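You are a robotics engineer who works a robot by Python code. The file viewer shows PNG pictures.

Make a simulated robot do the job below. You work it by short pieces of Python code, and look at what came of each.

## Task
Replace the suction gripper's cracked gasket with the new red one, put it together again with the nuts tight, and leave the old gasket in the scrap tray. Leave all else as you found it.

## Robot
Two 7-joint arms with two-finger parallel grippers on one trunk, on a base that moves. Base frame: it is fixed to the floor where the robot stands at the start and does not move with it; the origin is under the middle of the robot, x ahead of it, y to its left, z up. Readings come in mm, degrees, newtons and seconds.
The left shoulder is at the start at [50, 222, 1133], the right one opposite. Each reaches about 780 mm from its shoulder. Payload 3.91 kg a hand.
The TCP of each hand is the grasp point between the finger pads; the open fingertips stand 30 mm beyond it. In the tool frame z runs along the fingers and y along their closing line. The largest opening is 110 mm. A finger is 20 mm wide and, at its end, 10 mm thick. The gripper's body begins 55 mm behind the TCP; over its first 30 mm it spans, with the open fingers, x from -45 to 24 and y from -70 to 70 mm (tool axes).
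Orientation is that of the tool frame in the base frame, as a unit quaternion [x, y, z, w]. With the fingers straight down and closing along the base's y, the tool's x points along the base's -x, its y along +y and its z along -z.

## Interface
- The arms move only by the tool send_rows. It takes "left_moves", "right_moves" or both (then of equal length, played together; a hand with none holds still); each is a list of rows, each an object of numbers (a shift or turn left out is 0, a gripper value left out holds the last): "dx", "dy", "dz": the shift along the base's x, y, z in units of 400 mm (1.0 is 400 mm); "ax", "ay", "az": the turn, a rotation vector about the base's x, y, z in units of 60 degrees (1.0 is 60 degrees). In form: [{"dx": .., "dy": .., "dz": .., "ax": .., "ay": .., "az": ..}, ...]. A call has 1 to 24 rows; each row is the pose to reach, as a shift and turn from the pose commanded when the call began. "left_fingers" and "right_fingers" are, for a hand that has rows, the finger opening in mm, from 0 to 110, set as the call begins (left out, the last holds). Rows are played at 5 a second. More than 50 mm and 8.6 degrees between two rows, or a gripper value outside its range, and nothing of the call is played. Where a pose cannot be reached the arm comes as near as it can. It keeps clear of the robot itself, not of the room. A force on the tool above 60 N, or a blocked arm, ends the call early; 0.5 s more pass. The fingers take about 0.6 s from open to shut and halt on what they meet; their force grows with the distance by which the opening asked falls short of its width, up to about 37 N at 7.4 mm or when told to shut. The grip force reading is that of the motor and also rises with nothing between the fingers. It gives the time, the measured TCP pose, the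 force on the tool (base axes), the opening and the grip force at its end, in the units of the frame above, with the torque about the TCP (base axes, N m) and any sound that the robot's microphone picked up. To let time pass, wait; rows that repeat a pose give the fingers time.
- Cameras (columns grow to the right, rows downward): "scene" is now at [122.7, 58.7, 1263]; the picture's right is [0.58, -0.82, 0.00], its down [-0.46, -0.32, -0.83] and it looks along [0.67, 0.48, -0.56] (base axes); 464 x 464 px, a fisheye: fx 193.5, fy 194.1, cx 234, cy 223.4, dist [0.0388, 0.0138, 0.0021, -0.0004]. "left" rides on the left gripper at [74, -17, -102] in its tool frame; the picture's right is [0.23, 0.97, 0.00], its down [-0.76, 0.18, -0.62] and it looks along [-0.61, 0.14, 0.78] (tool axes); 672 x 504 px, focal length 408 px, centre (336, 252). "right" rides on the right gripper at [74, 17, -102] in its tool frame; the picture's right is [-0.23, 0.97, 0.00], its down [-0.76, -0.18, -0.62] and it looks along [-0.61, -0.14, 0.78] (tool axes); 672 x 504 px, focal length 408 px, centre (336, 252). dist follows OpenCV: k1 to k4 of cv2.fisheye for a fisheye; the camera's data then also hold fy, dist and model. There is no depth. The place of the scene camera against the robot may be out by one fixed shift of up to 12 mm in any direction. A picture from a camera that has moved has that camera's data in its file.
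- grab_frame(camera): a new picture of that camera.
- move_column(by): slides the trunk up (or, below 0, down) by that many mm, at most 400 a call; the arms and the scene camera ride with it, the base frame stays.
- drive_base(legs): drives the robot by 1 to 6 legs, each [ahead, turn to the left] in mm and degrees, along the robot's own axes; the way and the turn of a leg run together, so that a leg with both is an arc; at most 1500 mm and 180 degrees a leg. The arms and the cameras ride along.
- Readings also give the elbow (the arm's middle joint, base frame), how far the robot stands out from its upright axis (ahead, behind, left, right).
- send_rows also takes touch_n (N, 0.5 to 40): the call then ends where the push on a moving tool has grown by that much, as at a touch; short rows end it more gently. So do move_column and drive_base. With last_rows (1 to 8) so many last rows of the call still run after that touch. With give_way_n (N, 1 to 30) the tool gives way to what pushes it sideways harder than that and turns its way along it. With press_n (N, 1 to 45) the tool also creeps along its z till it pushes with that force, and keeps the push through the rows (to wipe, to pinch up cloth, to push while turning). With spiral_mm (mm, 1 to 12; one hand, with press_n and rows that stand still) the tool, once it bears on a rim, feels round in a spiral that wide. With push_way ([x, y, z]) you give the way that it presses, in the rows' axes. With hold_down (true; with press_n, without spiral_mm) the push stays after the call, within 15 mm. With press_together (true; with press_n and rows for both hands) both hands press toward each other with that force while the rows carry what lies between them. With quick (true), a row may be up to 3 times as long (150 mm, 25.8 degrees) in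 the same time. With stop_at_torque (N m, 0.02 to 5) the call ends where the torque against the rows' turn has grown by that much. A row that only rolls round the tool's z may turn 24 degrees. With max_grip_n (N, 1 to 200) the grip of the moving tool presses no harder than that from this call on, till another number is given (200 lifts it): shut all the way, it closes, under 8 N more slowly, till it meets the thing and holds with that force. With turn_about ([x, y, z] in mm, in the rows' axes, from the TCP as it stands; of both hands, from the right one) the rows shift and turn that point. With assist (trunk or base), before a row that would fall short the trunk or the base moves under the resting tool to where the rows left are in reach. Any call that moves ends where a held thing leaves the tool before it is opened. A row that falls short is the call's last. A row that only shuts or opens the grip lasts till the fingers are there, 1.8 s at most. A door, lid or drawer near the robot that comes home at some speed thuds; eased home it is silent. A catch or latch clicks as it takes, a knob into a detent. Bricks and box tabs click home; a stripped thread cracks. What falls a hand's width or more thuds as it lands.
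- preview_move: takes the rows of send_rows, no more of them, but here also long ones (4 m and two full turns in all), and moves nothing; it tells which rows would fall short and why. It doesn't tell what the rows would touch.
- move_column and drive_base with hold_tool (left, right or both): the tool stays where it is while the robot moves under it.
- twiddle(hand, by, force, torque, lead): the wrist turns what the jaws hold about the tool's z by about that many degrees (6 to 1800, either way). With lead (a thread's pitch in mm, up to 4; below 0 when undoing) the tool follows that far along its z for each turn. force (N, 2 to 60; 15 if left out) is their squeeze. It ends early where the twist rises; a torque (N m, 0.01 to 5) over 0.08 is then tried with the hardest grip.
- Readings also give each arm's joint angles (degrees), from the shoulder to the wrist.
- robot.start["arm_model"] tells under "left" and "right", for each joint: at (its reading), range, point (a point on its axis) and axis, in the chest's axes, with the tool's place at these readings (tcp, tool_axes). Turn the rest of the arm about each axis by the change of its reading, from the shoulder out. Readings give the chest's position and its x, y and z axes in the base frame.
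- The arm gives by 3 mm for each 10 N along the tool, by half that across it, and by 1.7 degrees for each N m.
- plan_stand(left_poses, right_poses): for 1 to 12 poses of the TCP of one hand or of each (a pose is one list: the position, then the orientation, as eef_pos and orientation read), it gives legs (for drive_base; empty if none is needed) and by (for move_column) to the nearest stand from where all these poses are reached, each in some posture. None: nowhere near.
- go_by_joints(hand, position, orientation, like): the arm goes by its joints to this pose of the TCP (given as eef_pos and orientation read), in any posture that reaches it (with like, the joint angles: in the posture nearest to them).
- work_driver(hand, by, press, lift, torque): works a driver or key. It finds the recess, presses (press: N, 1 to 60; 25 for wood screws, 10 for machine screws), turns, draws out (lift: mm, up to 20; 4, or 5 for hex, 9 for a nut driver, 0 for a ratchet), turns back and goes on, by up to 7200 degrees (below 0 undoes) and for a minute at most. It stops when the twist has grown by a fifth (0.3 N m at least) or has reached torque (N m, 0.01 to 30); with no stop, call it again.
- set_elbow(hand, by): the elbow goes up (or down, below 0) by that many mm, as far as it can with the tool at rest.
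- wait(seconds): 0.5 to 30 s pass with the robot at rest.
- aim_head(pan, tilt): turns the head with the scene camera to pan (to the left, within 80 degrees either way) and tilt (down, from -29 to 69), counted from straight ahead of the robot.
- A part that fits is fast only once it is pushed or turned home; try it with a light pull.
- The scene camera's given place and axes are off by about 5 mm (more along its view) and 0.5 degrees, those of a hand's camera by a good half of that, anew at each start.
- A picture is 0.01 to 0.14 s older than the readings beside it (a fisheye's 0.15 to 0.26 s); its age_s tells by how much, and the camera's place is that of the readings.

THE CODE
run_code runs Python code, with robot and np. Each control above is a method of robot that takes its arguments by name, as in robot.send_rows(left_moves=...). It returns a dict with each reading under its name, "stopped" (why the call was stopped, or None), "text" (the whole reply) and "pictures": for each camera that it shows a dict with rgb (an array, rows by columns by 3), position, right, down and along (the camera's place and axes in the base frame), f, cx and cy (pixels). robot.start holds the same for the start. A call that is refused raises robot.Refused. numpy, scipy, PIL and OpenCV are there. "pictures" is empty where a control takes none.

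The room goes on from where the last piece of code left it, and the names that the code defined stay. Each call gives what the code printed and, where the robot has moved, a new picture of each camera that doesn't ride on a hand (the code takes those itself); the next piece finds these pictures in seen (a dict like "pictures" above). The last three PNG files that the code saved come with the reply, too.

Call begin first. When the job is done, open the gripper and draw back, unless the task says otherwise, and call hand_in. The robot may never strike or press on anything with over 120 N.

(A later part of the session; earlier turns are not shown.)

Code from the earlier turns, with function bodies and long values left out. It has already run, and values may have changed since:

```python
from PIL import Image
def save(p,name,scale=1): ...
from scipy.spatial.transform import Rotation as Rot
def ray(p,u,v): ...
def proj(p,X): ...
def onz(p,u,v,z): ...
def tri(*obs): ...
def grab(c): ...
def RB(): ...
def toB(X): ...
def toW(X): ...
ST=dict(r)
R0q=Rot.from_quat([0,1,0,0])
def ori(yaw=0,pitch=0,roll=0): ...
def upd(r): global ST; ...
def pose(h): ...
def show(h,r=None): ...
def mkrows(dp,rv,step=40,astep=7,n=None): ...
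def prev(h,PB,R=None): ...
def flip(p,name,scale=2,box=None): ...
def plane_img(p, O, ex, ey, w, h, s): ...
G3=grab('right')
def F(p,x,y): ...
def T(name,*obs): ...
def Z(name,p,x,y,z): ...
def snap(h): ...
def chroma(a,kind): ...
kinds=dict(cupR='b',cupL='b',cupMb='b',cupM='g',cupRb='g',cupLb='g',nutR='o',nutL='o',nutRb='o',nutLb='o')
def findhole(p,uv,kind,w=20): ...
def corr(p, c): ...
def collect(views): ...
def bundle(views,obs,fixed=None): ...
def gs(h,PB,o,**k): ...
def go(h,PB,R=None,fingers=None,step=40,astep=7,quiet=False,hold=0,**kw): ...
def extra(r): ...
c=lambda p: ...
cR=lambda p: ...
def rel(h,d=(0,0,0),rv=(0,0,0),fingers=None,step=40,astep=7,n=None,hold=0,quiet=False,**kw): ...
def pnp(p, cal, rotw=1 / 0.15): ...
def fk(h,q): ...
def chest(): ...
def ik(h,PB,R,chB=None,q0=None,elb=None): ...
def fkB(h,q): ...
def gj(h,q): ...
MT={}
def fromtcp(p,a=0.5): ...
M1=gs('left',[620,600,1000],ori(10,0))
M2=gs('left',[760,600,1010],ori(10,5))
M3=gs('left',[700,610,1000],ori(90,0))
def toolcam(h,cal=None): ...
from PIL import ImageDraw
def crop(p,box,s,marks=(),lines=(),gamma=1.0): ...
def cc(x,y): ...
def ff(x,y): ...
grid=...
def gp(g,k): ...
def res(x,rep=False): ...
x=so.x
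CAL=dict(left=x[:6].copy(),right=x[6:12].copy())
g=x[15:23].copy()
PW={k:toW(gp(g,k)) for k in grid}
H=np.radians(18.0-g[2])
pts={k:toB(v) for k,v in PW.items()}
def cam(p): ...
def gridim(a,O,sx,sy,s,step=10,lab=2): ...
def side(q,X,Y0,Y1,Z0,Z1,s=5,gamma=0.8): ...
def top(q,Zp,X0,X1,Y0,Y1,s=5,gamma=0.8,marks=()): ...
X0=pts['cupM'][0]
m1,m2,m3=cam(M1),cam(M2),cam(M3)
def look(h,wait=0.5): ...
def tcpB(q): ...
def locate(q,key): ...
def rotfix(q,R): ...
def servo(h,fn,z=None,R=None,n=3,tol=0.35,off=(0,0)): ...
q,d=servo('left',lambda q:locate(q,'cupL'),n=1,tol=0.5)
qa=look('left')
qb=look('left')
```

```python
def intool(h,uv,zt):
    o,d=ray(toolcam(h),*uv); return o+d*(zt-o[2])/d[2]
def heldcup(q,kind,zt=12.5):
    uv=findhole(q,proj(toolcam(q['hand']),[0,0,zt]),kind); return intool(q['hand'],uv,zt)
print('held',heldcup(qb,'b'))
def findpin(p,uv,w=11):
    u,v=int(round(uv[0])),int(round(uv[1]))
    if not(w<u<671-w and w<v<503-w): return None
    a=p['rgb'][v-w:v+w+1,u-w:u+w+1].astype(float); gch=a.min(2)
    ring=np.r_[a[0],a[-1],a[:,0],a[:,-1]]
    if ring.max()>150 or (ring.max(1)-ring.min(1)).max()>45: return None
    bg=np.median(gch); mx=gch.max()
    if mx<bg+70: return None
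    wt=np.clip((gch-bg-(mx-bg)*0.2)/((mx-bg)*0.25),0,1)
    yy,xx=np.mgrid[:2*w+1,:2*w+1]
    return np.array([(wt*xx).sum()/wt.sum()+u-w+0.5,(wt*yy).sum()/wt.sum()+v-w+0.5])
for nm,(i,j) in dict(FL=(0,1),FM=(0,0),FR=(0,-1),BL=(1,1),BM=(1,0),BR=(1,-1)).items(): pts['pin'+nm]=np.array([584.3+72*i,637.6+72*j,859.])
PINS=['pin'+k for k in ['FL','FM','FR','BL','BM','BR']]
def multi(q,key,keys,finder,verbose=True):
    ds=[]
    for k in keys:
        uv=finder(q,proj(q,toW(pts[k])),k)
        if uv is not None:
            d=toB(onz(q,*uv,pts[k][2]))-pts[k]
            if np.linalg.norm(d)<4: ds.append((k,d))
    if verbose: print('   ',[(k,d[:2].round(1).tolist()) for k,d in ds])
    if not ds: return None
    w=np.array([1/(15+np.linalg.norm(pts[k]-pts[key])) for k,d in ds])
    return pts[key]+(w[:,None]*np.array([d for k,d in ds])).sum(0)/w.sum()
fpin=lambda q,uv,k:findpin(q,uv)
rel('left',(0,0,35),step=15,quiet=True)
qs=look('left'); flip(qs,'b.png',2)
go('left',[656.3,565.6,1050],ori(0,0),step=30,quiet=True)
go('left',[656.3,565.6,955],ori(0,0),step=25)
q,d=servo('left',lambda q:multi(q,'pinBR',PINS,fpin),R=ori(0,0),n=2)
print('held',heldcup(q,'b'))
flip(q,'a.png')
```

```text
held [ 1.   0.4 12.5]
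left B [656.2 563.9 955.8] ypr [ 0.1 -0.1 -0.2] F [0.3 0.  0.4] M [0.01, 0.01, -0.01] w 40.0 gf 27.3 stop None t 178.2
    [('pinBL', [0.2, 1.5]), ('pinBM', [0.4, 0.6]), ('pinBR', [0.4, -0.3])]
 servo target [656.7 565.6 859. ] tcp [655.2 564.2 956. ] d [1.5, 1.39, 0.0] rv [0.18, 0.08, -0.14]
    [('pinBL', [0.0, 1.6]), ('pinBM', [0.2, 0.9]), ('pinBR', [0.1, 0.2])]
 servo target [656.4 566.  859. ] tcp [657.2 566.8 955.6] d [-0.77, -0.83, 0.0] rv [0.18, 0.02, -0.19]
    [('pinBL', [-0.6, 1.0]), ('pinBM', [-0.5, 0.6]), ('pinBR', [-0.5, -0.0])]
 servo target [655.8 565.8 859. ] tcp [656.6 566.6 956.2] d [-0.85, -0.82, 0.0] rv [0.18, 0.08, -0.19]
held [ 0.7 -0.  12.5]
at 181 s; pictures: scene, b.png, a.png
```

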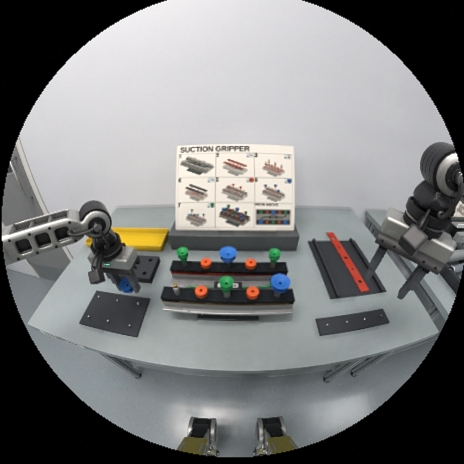

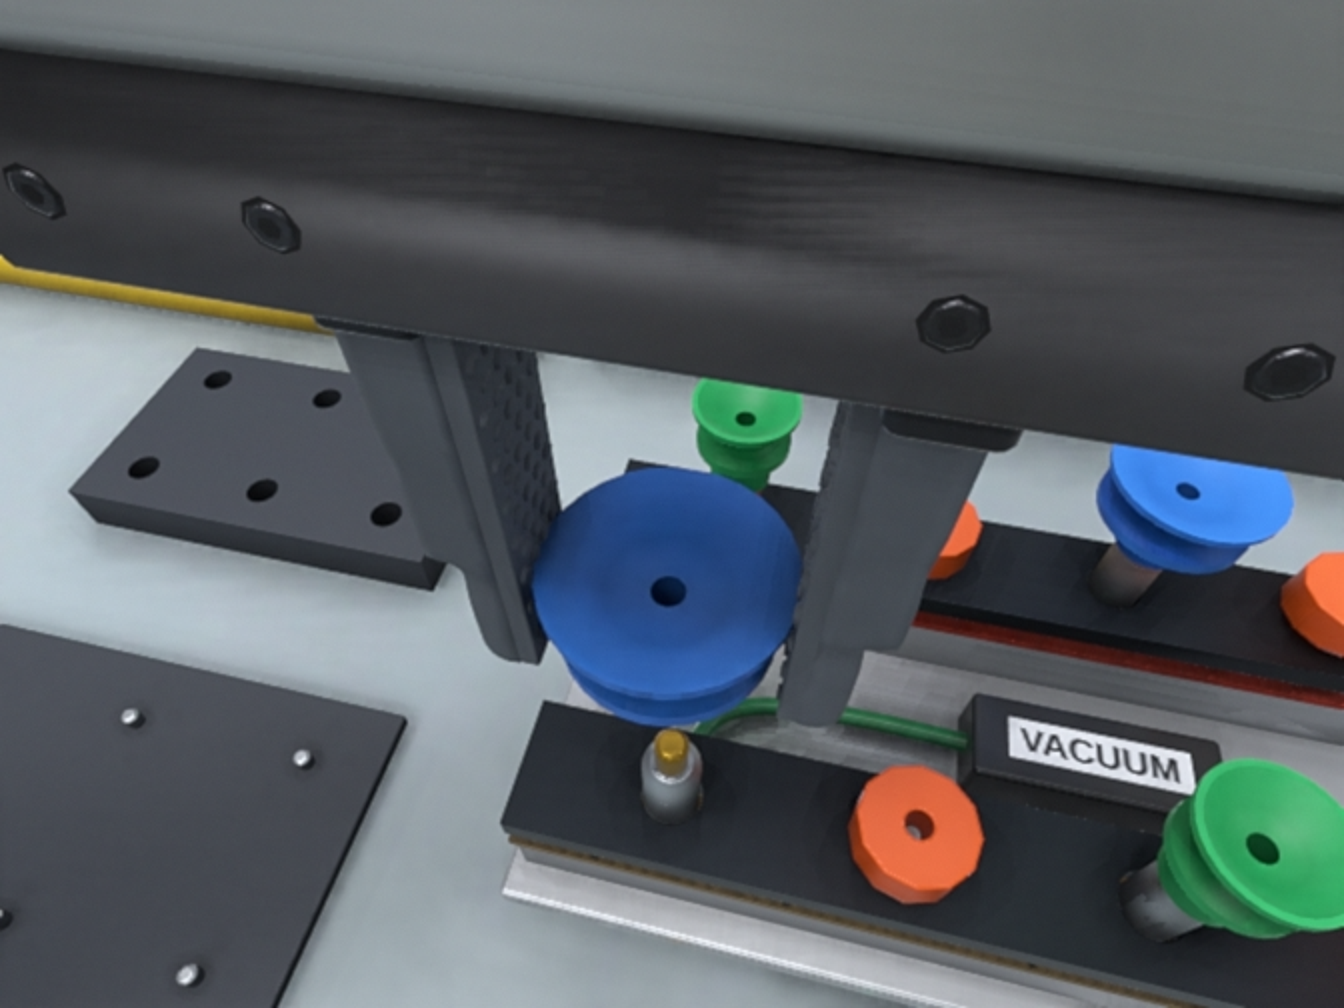

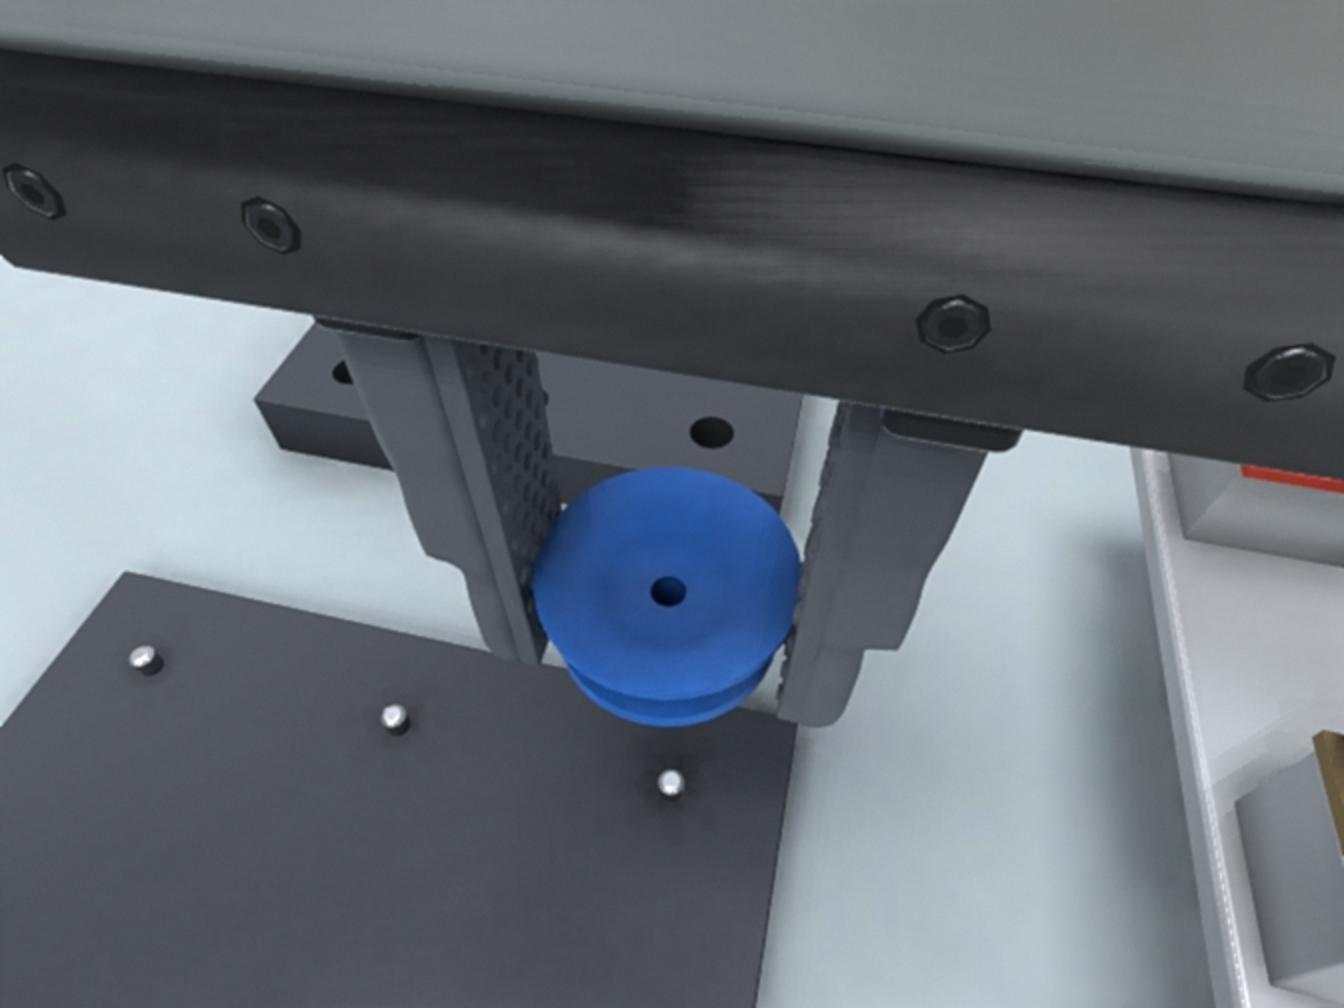

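```python
rel('left',(0,-0.8,-54),step=15)
q=look('left'); t=multi(q,'pinBR',PINS,fpin); print(t,tcpB(q),heldcup(q,'b'))
r=rel('left',(0,0,-20),step=2,touch_n=2.5)
q=look('left'); show('left'); print(tcpB(q),heldcup(q,'b')); flip(q,'a.png')
```

```text
left B [657.1 565.2 900.2] ypr [ 0.1 -0.1 -0.2] F [-0.1 -0.7  0. ] M [-0.03, -0.0, -0.01] w 40.0 gf 27.2 stop None t 181.9
    [('pinBM', [-0.8, 0.8])]
[655.5 566.4 859. ] [657.3 565.5 900. ] [ 0.7 -0.1 12.5]
left B [657.4 565.  896.9] ypr [ 0.1 -0.1 -0.2] F [-0.7 -0.1 -0.7] M [-0.01, 0.0, 0.02] w 40.0 gf 27.6 stop stopped in row 4 (left hand): the force on the tool changed by as much as was asked; the commanded pose now lies on the row's line, as far along as the tool got t 183.7
  TEXT: ["stopped in row 4 (left hand): the force on the tool changed by as much as was asked; the commanded pose now lies on the row's line, as far along as the tool got"]
left B [657.4 565.1 896.9] ypr [ 0.1 -0.1 -0.2] F [ 0.6 -0.3 -1. ] M [0.02, 0.01, 0.04] w 40.0 gf 27.2 stop None t 184.2
[656.9 565.1 897.8] [ 0.6 -0.1 12.5]
at 184 s; pictures: scene, a.png
```

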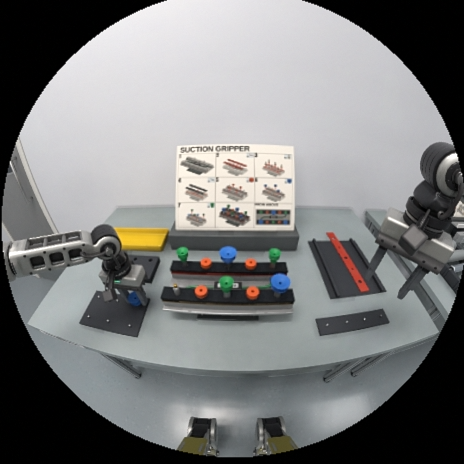

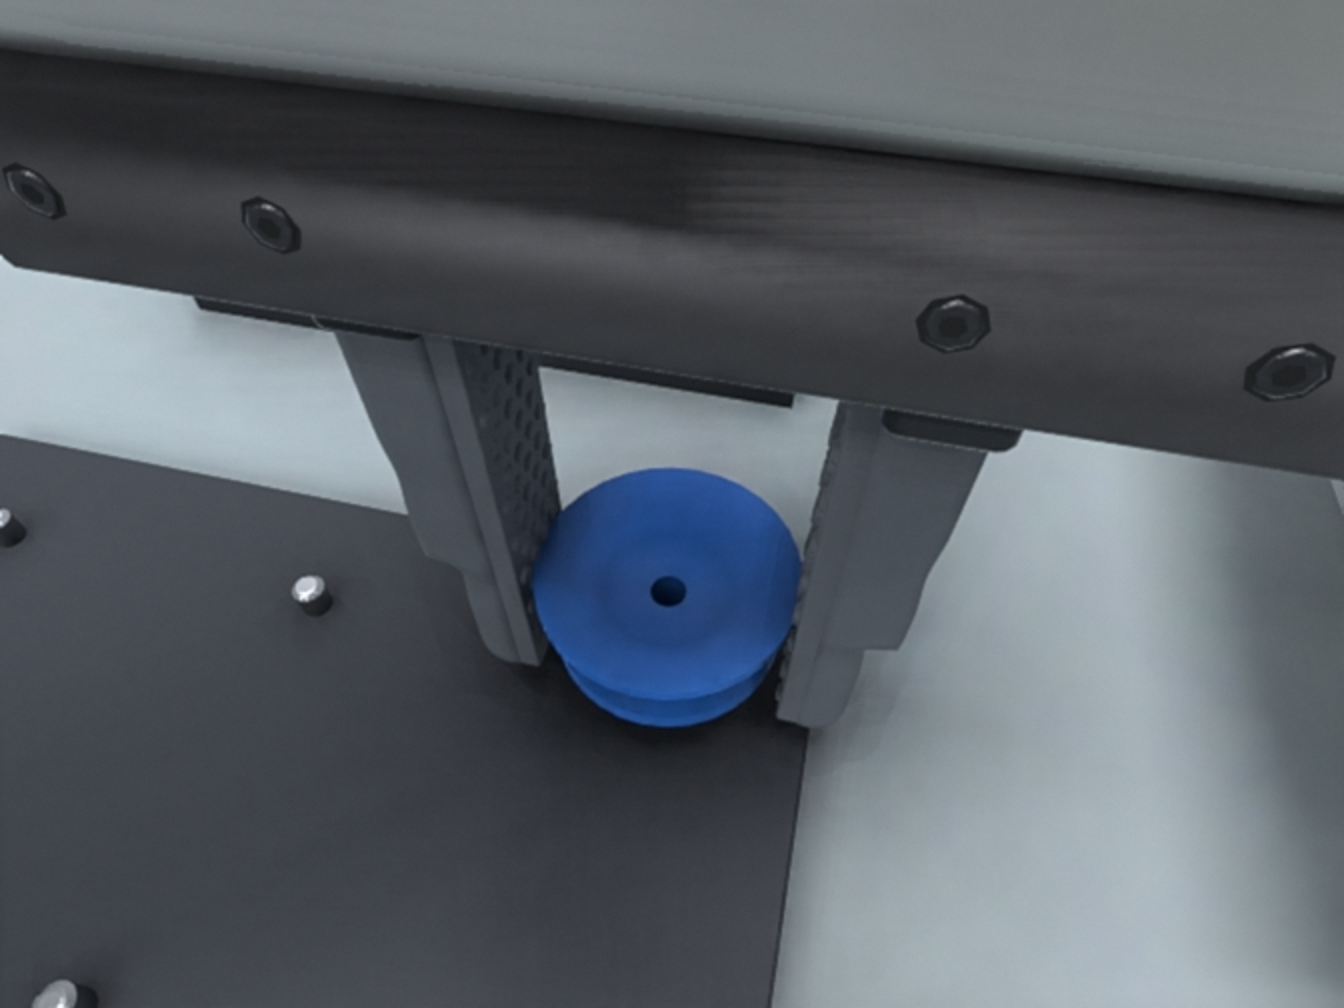

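```python
def extra(r):
    ex=[l for l in r['text'].split('\n') if not l.startswith(('clock','left_','right_','trunk travel','robot x','stands','chest','head pan','at ','stopped in row')) and 'joints allow a turn' not in l]
    if ex: print('  TEXT:',ex)
def show(h,r=None):
    r=r or ST
    p,R=pose(h)
    E=(RB().inv()*R*R0q.inv()).as_euler('ZYX',degrees=True)
    Fm=r.get(h+'_mean force',r[h+'_contact_force'])
    print(h,'B',toB(p),'ypr',E,'F',toB(Fm),'M',[round(float(x),2) for x in toB(r[h+'_moment'])],'w',r[h+'_grip_width'],'gf',r[h+'_finger_force'],'t',r['clock'],('STOP '+r['stopped'][:95]) if r['stopped'] else '')
rel('left',(-1,0.2,1),hold=2)
q=look('left'); t=multi(q,'pinBR',PINS,fpin); print(t,tcpB(q))
r=rel('left',(0,0,-17),step=1.5,touch_n=4)
q=look('left'); show('left'); print(tcpB(q),heldcup(q,'b'),multi(q,'pinBR',PINS,fpin))
```

```text
left B [655.5 565.8 898.4] ypr [ 0.1 -0.1 -0.2] F [0.1 0.2 0.1] M [-0.02, 0.02, 0.01] w 40.0 gf 27.2 t 184.8 
    [('pinBM', [0.2, 1.3])]
[656.5 566.9 859. ] [655.3 566.  898.6]
left B [654.5 566.6 891.3] ypr [ 0.1 -0.1 -0.2] F [-0.1  0.2  0.2] M [0.01, 0.02, -0.01] w 40.0 gf 27.9 t 187.5 STOP stopped in row 8 (left hand): the force on the tool changed by as much as was asked; the comman
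left B [654.5 566.6 891.3] ypr [ 0.1 -0.1 -0.2] F [-0.5 -0.4 -0.2] M [-0.03, 0.02, -0.01] w 40.0 gf 27.5 t 188.0 
    [('pinBM', [0.7, 1.8])]
[654.6 566.5 891.4] [ 0.6 -0.1 12.5] [657.  567.4 859. ]
at 188 s; pictures: scene
```

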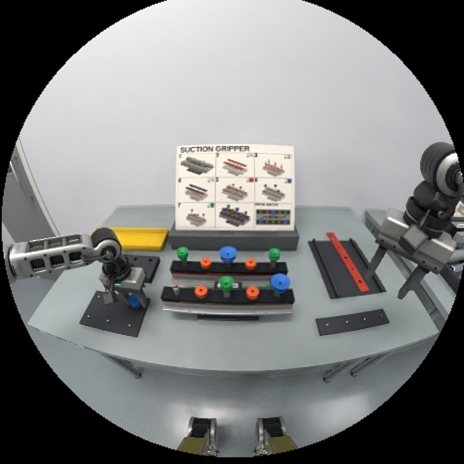

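```python
rel('left',(0,0,-2),hold=3)
rel('left',(0,0,1.5),hold=2)
rel('left',fingers=56,hold=3)
q=look('left'); print(heldcup(q,'b'))
rel('left',(0,0,45),step=15)
qa=gs('left',[590,600,950],ori(0,25)); flip(qa,'a.png')
side(cam(qa),656.3,520,720,840,900,6,0.6).save('b.png')
```

```text
left B [654.8 566.6 891.3] ypr [ 0.2  0.  -0.1] F [-2.3  0.2  4.7] M [0.04, 0.1, 0.0] w 40.0 gf 27.1 t 188.9 
left B [654.8 566.6 891.3] ypr [ 0.1 -0.1 -0.2] F [-0.5  0.7  1.9] M [0.05, 0.02, -0.02] w 40.0 gf 27.3 t 189.6 
left B [654.7 566.6 891.4] ypr [ 0.1 -0.1 -0.2] F [ 0.4  0.  -0. ] M [0.02, -0.02, 0.0] w 56.3 gf 0.2 t 190.8 
[ 0.6 -0.2 12.5]
left B [655.1 567.7 935.3] ypr [ 0.1 -0.1 -0.2] F [-0.1  0.3 -1. ] M [0.02, 0.03, 0.01] w 56.3 gf 0.0 t 192.4 
left B [590.5 599.2 951. ] ypr [  0.1 -24.8   0. ] F [-0.2 -0.2 -0.1] M [0.02, 0.02, 0.0] w 56.3 gf 0.1 t 194.4
at 194 s; pictures: scene, a.png, b.png
```

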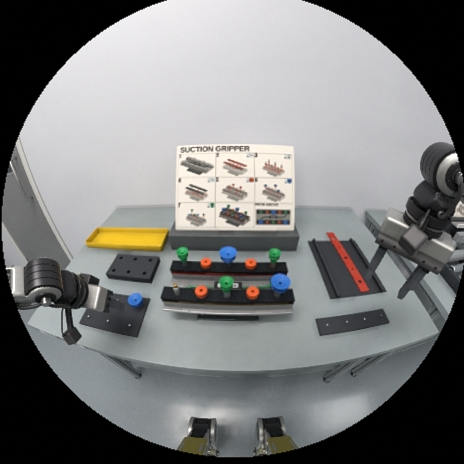

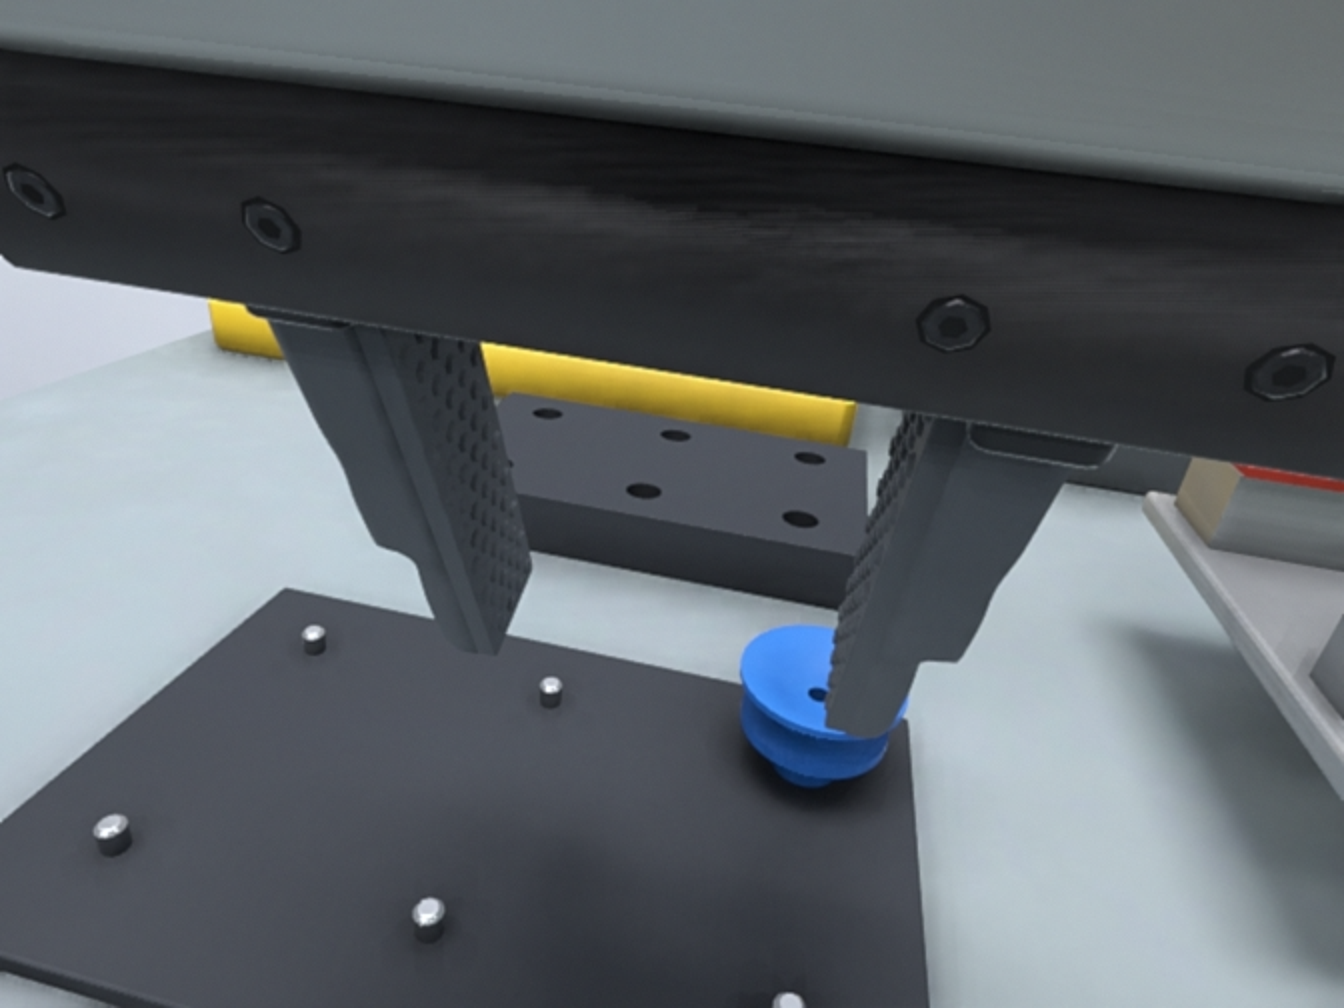

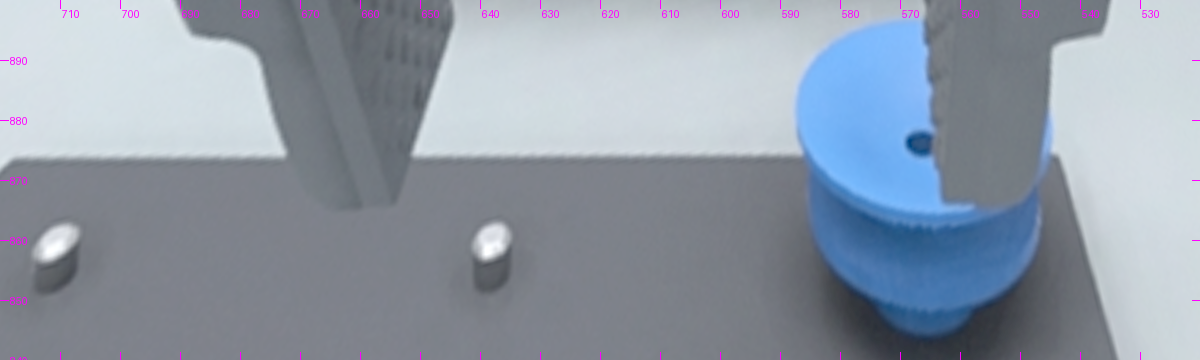

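```python
for nm,(i,j) in dict(FL=(0,1),FM=(0,0),FR=(0,-1),BL=(1,1),BM=(1,0),BR=(1,-1)).items(): pts['pin'+nm]=np.array([582.5+72*i,638.2+72*j,861.3])
def pickcup(h,key,P,ztcp,opening,pull=True,R=None):
    R=ori(0,0) if R is None else R
    kind=kinds[key]
    pts['_c']=np.array(P,float); kinds_=kind
    def f(q):
        uv=findhole(q,proj(q,toW(P)),kind)
        return None if uv is None else toB(onz(q,*uv,P[2]))
    go(h,[P[0],P[1],ztcp+40],R,fingers=opening,step=20,quiet=True)
    q,d=servo(h,f,R=R,n=1,tol=0.6)
    assert d is not None
    r=rel(h,(d[0]*0.5,d[1]*0.5,ztcp-tcpB(q)[2]),step=10,touch_n=6); assert not r['stopped']
    q,d=servo(h,f,n=1,tol=0.7)
    z0=tcpB(q)[2]
    r=rel(h,fingers=0,hold=4,max_grip_n=30)
    qa=look(h); z0=(z0+tcpB(qa)[2])/2; zt=z0-P[2]; print('zt',zt,'held',heldcup(qa,kind,zt))
    r=rel(h,(0,0,16),step=1.5); assert not r['stopped']
    r=rel(h,(0,0,35),step=15)
    qb=look(h); print('held',heldcup(qb,kind,zt))
    return zt,qb
def parkcup(h,pin,kind,zt,opening):
    P=pts[pin]; zseat=878.8+zt
    p=toB(pose(h)[0])
    go(h,[P[0],P[1],max(p[2],1000)],ori(0,0),step=30,quiet=True)
    go(h,[P[0],P[1],950],ori(0,0),step=25,quiet=True)
    q=look(h); off=heldcup(q,kind,zt); o=toB(q['R'].apply(off))[:2]
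    q,d=servo(h,lambda q:multi(q,pin,PINS,fpin),R=ori(0,0),n=2,off=-o,tol=0.5)
    rel(h,(d[0]*0.7,d[1]*0.7,zseat+11-tcpB(q)[2]),step=15)
    q=look(h); t=multi(q,pin,PINS,fpin); print('resid',None if t is None else t[:2]-o-tcpB(q)[:2])
    r=rel(h,(0,0,-16),step=1.5,touch_n=5)
    q=look(h); print('z over seat',tcpB(q)[2]-zseat,heldcup(q,kind,zt))
    return tcpB(q)[2]-zseat,q
go('left',[600,560,1060],ori(0,0),step=30,quiet=True)
go('left',[645,307.5,1060],ori(0,0),quiet=True)
ztG,q=pickcup('left','cupM',pts['cupM'],1005.5,46); flip(q,'a.png',2,(136,40,536,380))
dz,q=parkcup('left','pinBM','g',ztG,46); flip(q,'b.png',2,(136,40,536,380))
```

```text
servo target [645.6 307.4 992.8] tcp [ 644.2  308.3 1045.6] d [1.37, -0.9, 0.0] rv [-0.11, -0.26, -0.02]
 servo target [645.  306.6 992.8] tcp [ 645.4  306.2 1045.2] d [-0.41, 0.43, 0.0] rv [-0.12, 0.18, 0.03]
left B [ 642.9  307.8 1005.5] ypr [ 0.  -0.1  0.1] F [ 0.3  0.2 -0.6] M [-0.02, 0.01, 0.03] w 46.1 gf 0.1 t 203.1 
 servo target [643.6 307.7 992.8] tcp [ 641.8  307.4 1006.4] d [1.8, 0.31, 0.0] rv [0.0, 0.0, 0.0]
 servo target [644.3 307.7 992.8] tcp [ 645.   307.7 1005.9] d [-0.64, 0.04, 0.0] rv [0.0, 0.0, 0.0]
left B [ 645.2  308.1 1005.6] ypr [-0.1 -0.2  0.3] F [-0.3 -0.4  0.1] M [0.05, 0.04, 0.01] w 28.2 gf 28.8 t 206.4 
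zt 13.446816083084514 held [ 0.8  0.6 13.4]
left B [ 644.6  309.3 1020.7] ypr [-0.1 -0.1  0.2] F [-0.4  0.1 -0.6] M [0.02, 0.02, -0.01] w 28.2 gf 29.2 t 209.4 
  TEXT: ['heard: pop']
left B [ 645.4  309.4 1057. ] ypr [-0.1 -0.1  0.2] F [-0.1 -0.7 -0.8] M [-0.01, 0.03, 0.03] w 28.2 gf 28.7 t 210.4 
held [ 0.6  0.1 13.4]
    [('pinBL', [-0.1, -0.8]), ('pinBM', [0.1, -0.7])]
 servo target [654.6 637.5 861.3] tcp [654.  635.5 948.5] d [1.28, 1.89, 0.0] rv [0.24, -0.21, 0.05]
    [('pinBL', [0.3, -0.8]), ('pinBM', [0.4, -1.0])]
 servo target [654.9 637.3 861.3] tcp [655.  638.3 949.3] d [0.69, -1.07, 0.0] rv [0.21, -0.21, 0.07]
    [('pinBL', [0.6, -0.4]), ('pinBM', [0.7, -0.6])]
 servo target [655.2 637.6 861.3] tcp [655.6 637.2 949.1] d [0.25, 0.43, 0.0] rv [0.26, -0.2, 0.1]
left B [656.4 638.5 902.7] ypr [-0.1  0.3 -0.3] F [-0.1  0.   0.4] M [0.02, 0.03, -0.02] w 28.2 gf 29.6 t 219.4 
    [('pinBL', [0.1, -0.6])]
resid [-0.3 -0.6]
left B [656.3 637.8 891.9] ypr [-0.1  0.3 -0.3] F [-0.9 -0.1  0.1] M [0.0, 0.0, 0.01] w 28.2 gf 28.6 t 222.7 STOP stopped in row 11 (left hand): the force on the tool changed by as much as was asked; the comma
z over seat -0.8731899233595186 [ 0.8  0.2 13.4]
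at 223 s; pictures: scene, a.png, b.png
```

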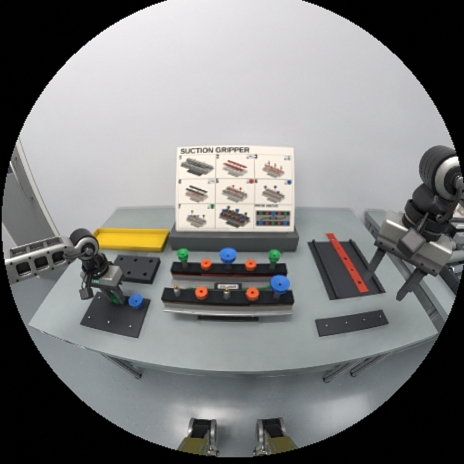

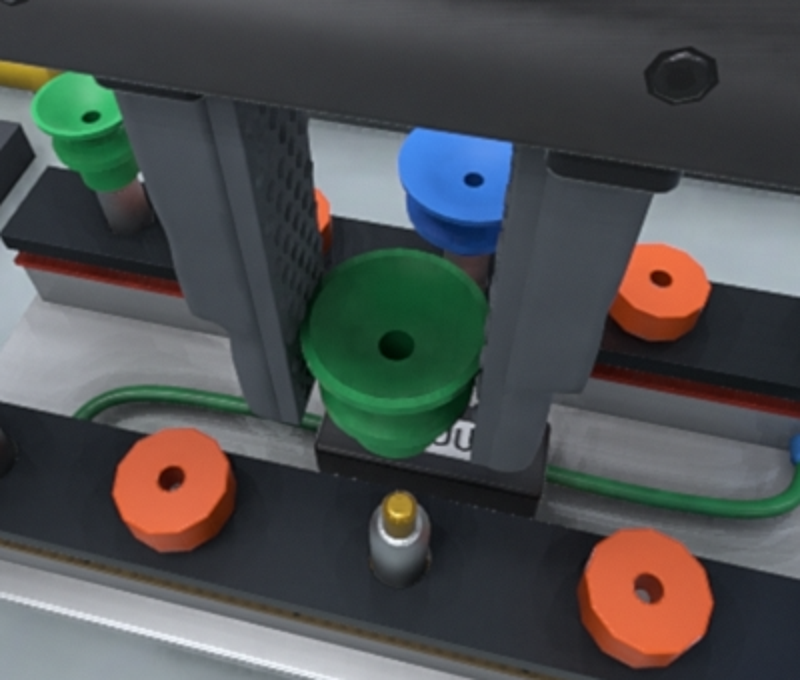

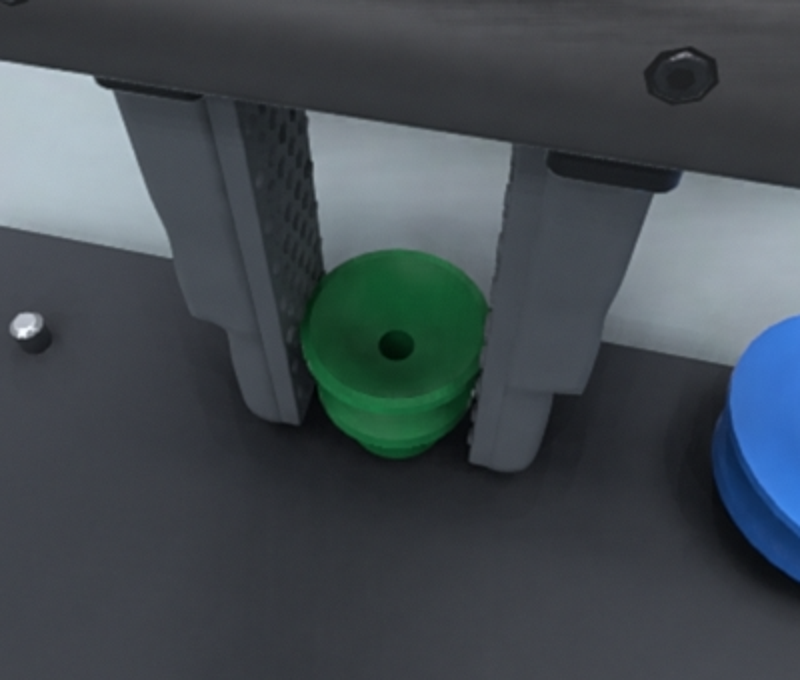

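```python
rel('left',fingers=44,hold=3,quiet=True)
rel('left',(0,0,60),step=15,quiet=True)
go('right',[580,-70,1100],ori(-45,0),quiet=True)
go('left',[645,600,1060],ori(0,0),step=30,quiet=True)
go('left',[645,192.5,1060],ori(0,0),quiet=True)
ztR,q=pickcup('left','cupR',pts['cupR'],1005.5,60); flip(q,'a.png',2,(136,40,536,380))
print(prev('left',[654.5,710,890],ori(0,0)))
dz,q=parkcup('left','pinBL','b',ztR,56); flip(q,'b.png',2,(136,40,536,380))
```

```text
servo target [644.5 191.9 992.8] tcp [ 643.6  192.6 1046.9] d [0.89, -0.77, 0.0] rv [-0.19, 0.47, -0.03]
 servo target [645.7 192.2 992.8] tcp [ 646.2  191.9 1046.5] d [-0.45, 0.28, 0.0] rv [-0.19, 0.03, -0.03]
left B [ 644.6  191.7 1004. ] ypr [ 0.  -0.   0.2] F [-0.5 -0.5 -0.1] M [-0.0, 0.02, 0.05] w 60.3 gf 0.1 t 235.1 
 servo target [644.1 191.8 992.8] tcp [ 644.9  191.4 1004.4] d [-0.85, 0.34, 0.0] rv [0.0, 0.0, 0.0]
 servo target [645.2 192.2 992.8] tcp [ 645.4  192.9 1005.4] d [-0.2, -0.75, 0.0] rv [0.0, 0.0, 0.0]
left B [ 644.3  193.6 1004.6] ypr [0. 0. 0.] F [ 0.  -0.8  0.2] M [0.11, 0.02, 0.01] w 40.1 gf 27.7 t 238.3 
zt 12.477600057918266 held [ 0.5  0.3 12.5]
left B [ 644.7  194.1 1023. ] ypr [ 0.   0.  -0.1] F [-0.4  0.  -0.8] M [0.02, 0.01, 0.02] w 40.1 gf 28.3 t 241.4 
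  TEXT: ['heard: pop']
left B [ 645.2  193.7 1056.4] ypr [ 0.   0.  -0.1] F [-1.2  0.8  0.2] M [-0.01, -0.03, 0.01] w 40.1 gf 28.0 t 242.4 
held [ 0.2  0.  12.5]
every row is in reach
    [('pinBL', [0.7, -0.8])]
 servo target [655.2 709.4 861.3] tcp [653.9 708.5 948.4] d [1.63, 0.83, 0.0] rv [-0.12, -0.07, 0.03]
    [('pinBL', [1.1, -0.5])]
 servo target [655.6 709.7 861.3] tcp [656.2 709.8 948.6] d [-0.36, -0.14, 0.0] rv [-0.15, -0.08, -0.02]
left B [655.9 708.8 902.4] ypr [0.  0.1 0.1] F [ 0.2  0.  -1. ] M [-0.04, 0.01, -0.02] w 40.1 gf 28.3 t 251.7 
    []
resid None
left B [657.3 708.9 891.1] ypr [0.  0.1 0.1] F [-0.4  0.  -0.1] M [0.03, -0.01, 0.04] w 40.1 gf 28.6 t 255.0 STOP stopped in row 11 (left hand): the force on the tool changed by as much as was asked; the comma
z over seat -0.2500037088911995 [ 0.4  0.1 12.5]
at 256 s; pictures: scene, a.png, b.png
```

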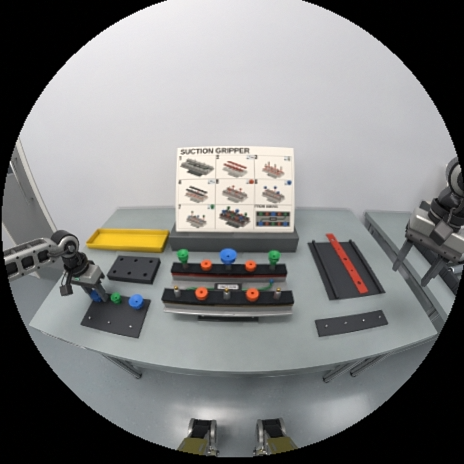

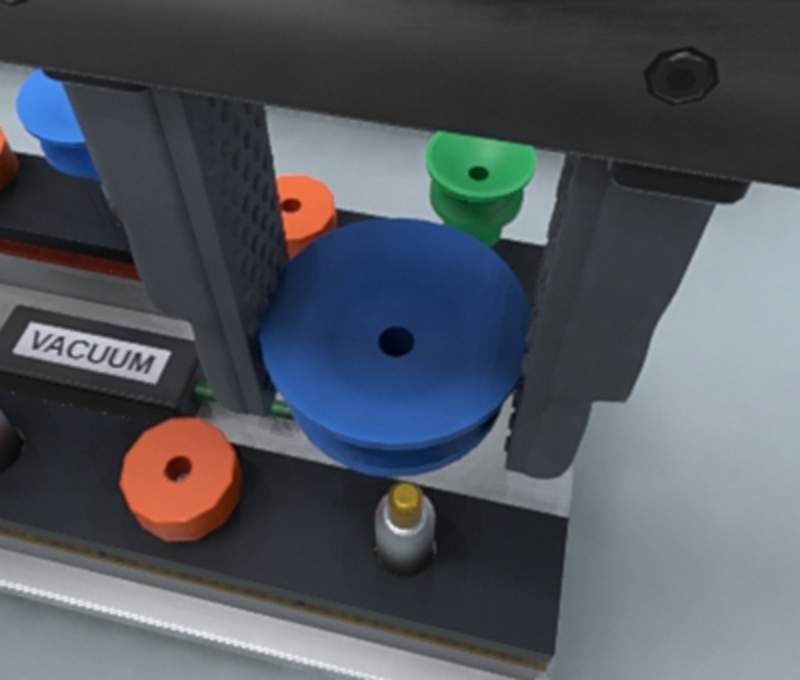

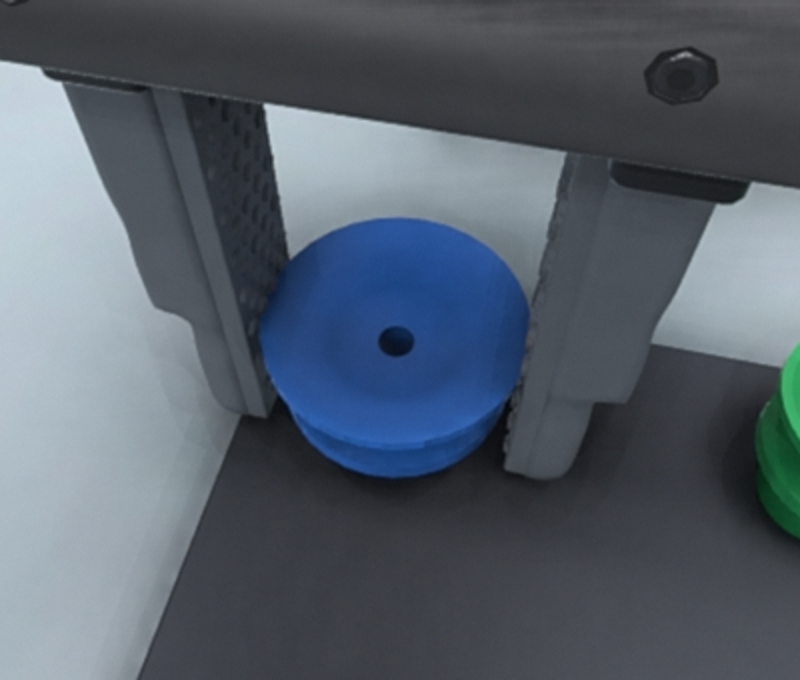

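```python
rel('left',fingers=56,hold=3,quiet=True)
rel('left',(0,0,60),step=15,quiet=True)
go('left',[640,660,1040],ori(20,0),step=30,quiet=True)
qq=look('left'); flip(qq,'b.png',1.5)
print(prev('right',[645,250,1060],ori(-90,0)))
go('right',[645,250,1070],ori(-90,0),fingers=44,quiet=True)
go('right',[645,250,1025],ori(-90,0),step=20)
NUTS=['nutL','nutR','nutLb','nutRb']
fh=lambda q,uv,k:findhole(q,uv,kinds[k])
q,d=servo('right',lambda q:locate(q,'nutR'),R=ori(-90,0),n=2,tol=0.5)
flip(q,'a.png'); print(ST['right_joint angles'])
```

```text
every row is in reach
right B [ 644.5  249.5 1023.2] ypr [-89.9   0.2   0.1] F [0.3 0.  0.8] M [0.04, 0.04, 0.01] w 44.1 gf 0.1 t 263.0 
 servo target [645.5 250.  964.2] tcp [ 644.5  250.  1024.1] d [1.03, 0.02, 0.0] rv [-0.38, -0.01, -0.06]
 servo target [644.8 248.6 964.2] tcp [ 645.1  249.3 1025.4] d [-0.26, -0.75, 0.0] rv [0.06, -0.03, 0.01]
 servo target [644.8 248.5 964.2] tcp [ 645.   249.3 1025.4] d [-0.19, -0.82, 0.0] rv [0.06, -0.03, 0.01]
[97.7, 21.7, -97.3, 103.7, -84.1, 84.2, -7.7]
at 265 s; pictures: scene, b.png, a.png
```

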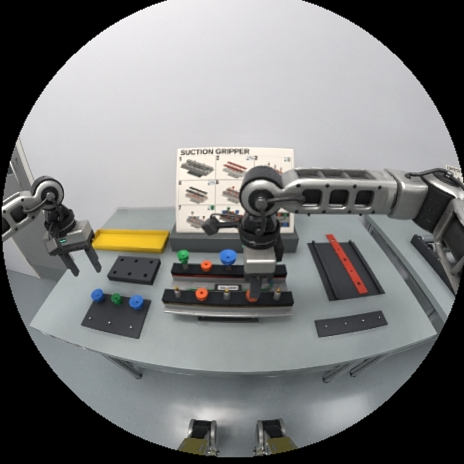

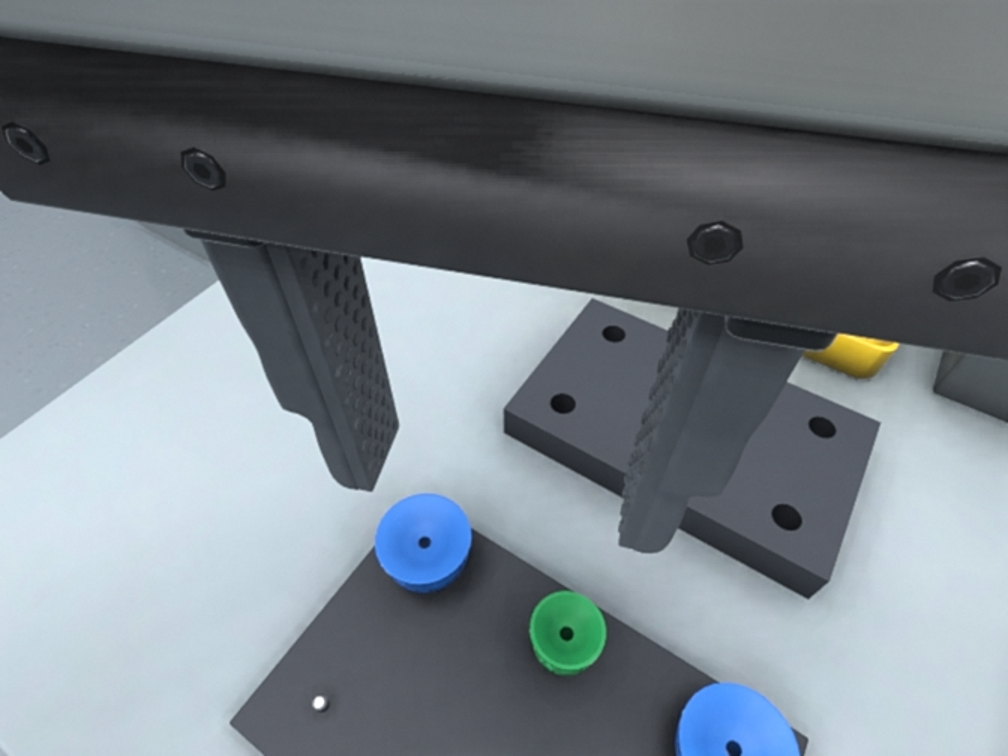

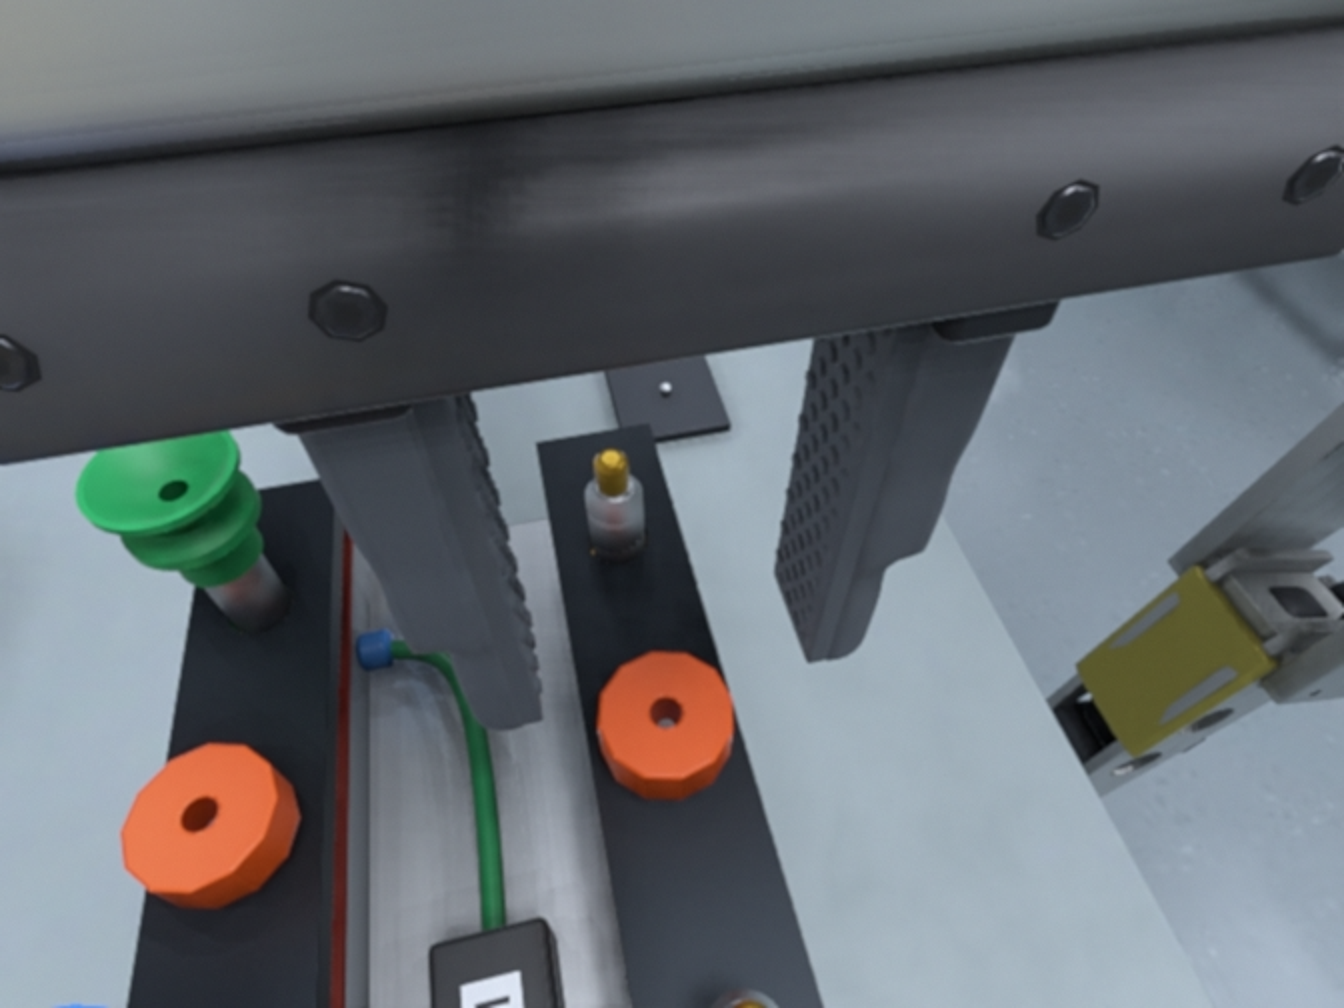

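```python
r=rel('right',(0,-0.5,981-tcpB(q)[2]),step=10,touch_n=6)
q,d=servo('right',lambda q:locate(q,'nutR'),n=2,tol=0.6)
flip(q,'a.png',2,(136,40,536,380)); qn0=q
r=upd(robot.twiddle(hand='right',by=-360,force=30,torque=1.0,lead=-1.0)); show('right'); extra(r)
q=look('right'); flip(q,'b.png',2,(136,40,536,380)); print(tcpB(q),locate(q,'nutR'))
```

```text
right B [645.1 250.7 980. ] ypr [-90.   -0.1  -0.1] F [-0.8  0.   1. ] M [0.03, -0.02, -0.02] w 44.1 gf 0.1 t 267.4 
 servo target [645.1 250.8 964.2] tcp [645.  250.5 980.8] d [0.08, 0.25, 0.0] rv [0.0, 0.0, 0.0]
right B [645.3 249.9 982.3] ypr [-91.   -0.5  -0.2] F [-0. -0.  0.] M [-0.02, 0.04, 0.01] w 42.3 gf 0.0 t 302.3 
  TEXT: ['fingers rolled: -360.0', 'strokes: 4']
[645.7 249.9 982.4] [645.3 249.  964.2]
at 303 s; pictures: scene, a.png, b.png
```

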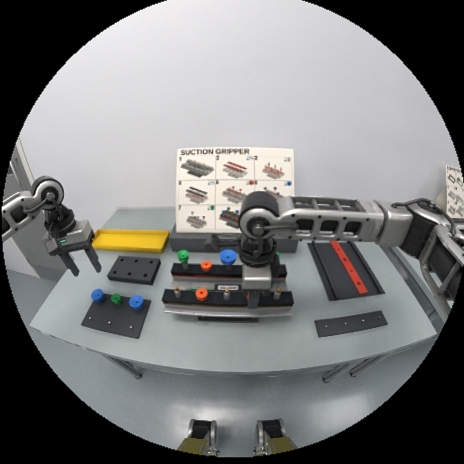

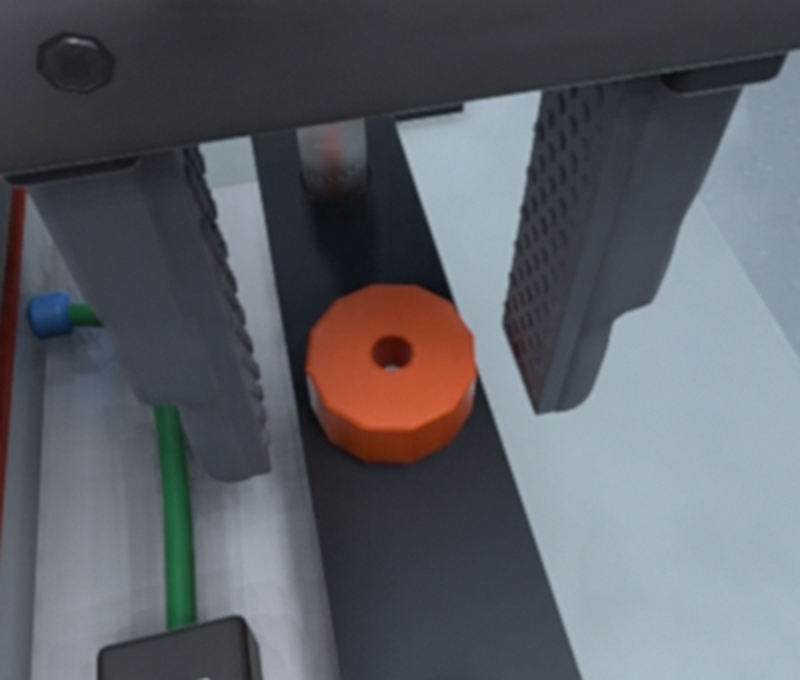

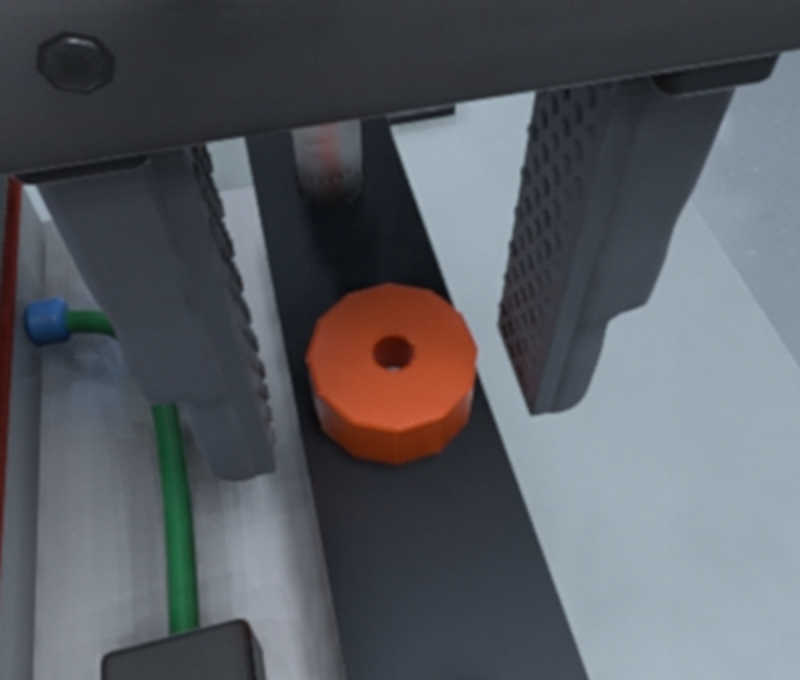

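```python
r=upd(robot.twiddle(hand='right',by=-720,force=25,lead=-1.0)); show('right'); extra(r)
q=look('right'); flip(q,'b.png',2,(136,40,536,380)); print(tcpB(q),locate(q,'nutR'))
```

```text
right B [644.  249.9 984.5] ypr [-90.8  -1.1  -0.6] F [-0.1 -0.1  0. ] M [0.02, -0.01, 0.0] w 40.2 gf 0.1 t 361.0 
  TEXT: ['fingers rolled: -720.0', 'strokes: 6']
[644.7 250.2 984.7] [643.7 248.  964.2]
at 362 s; pictures: scene, b.png
```

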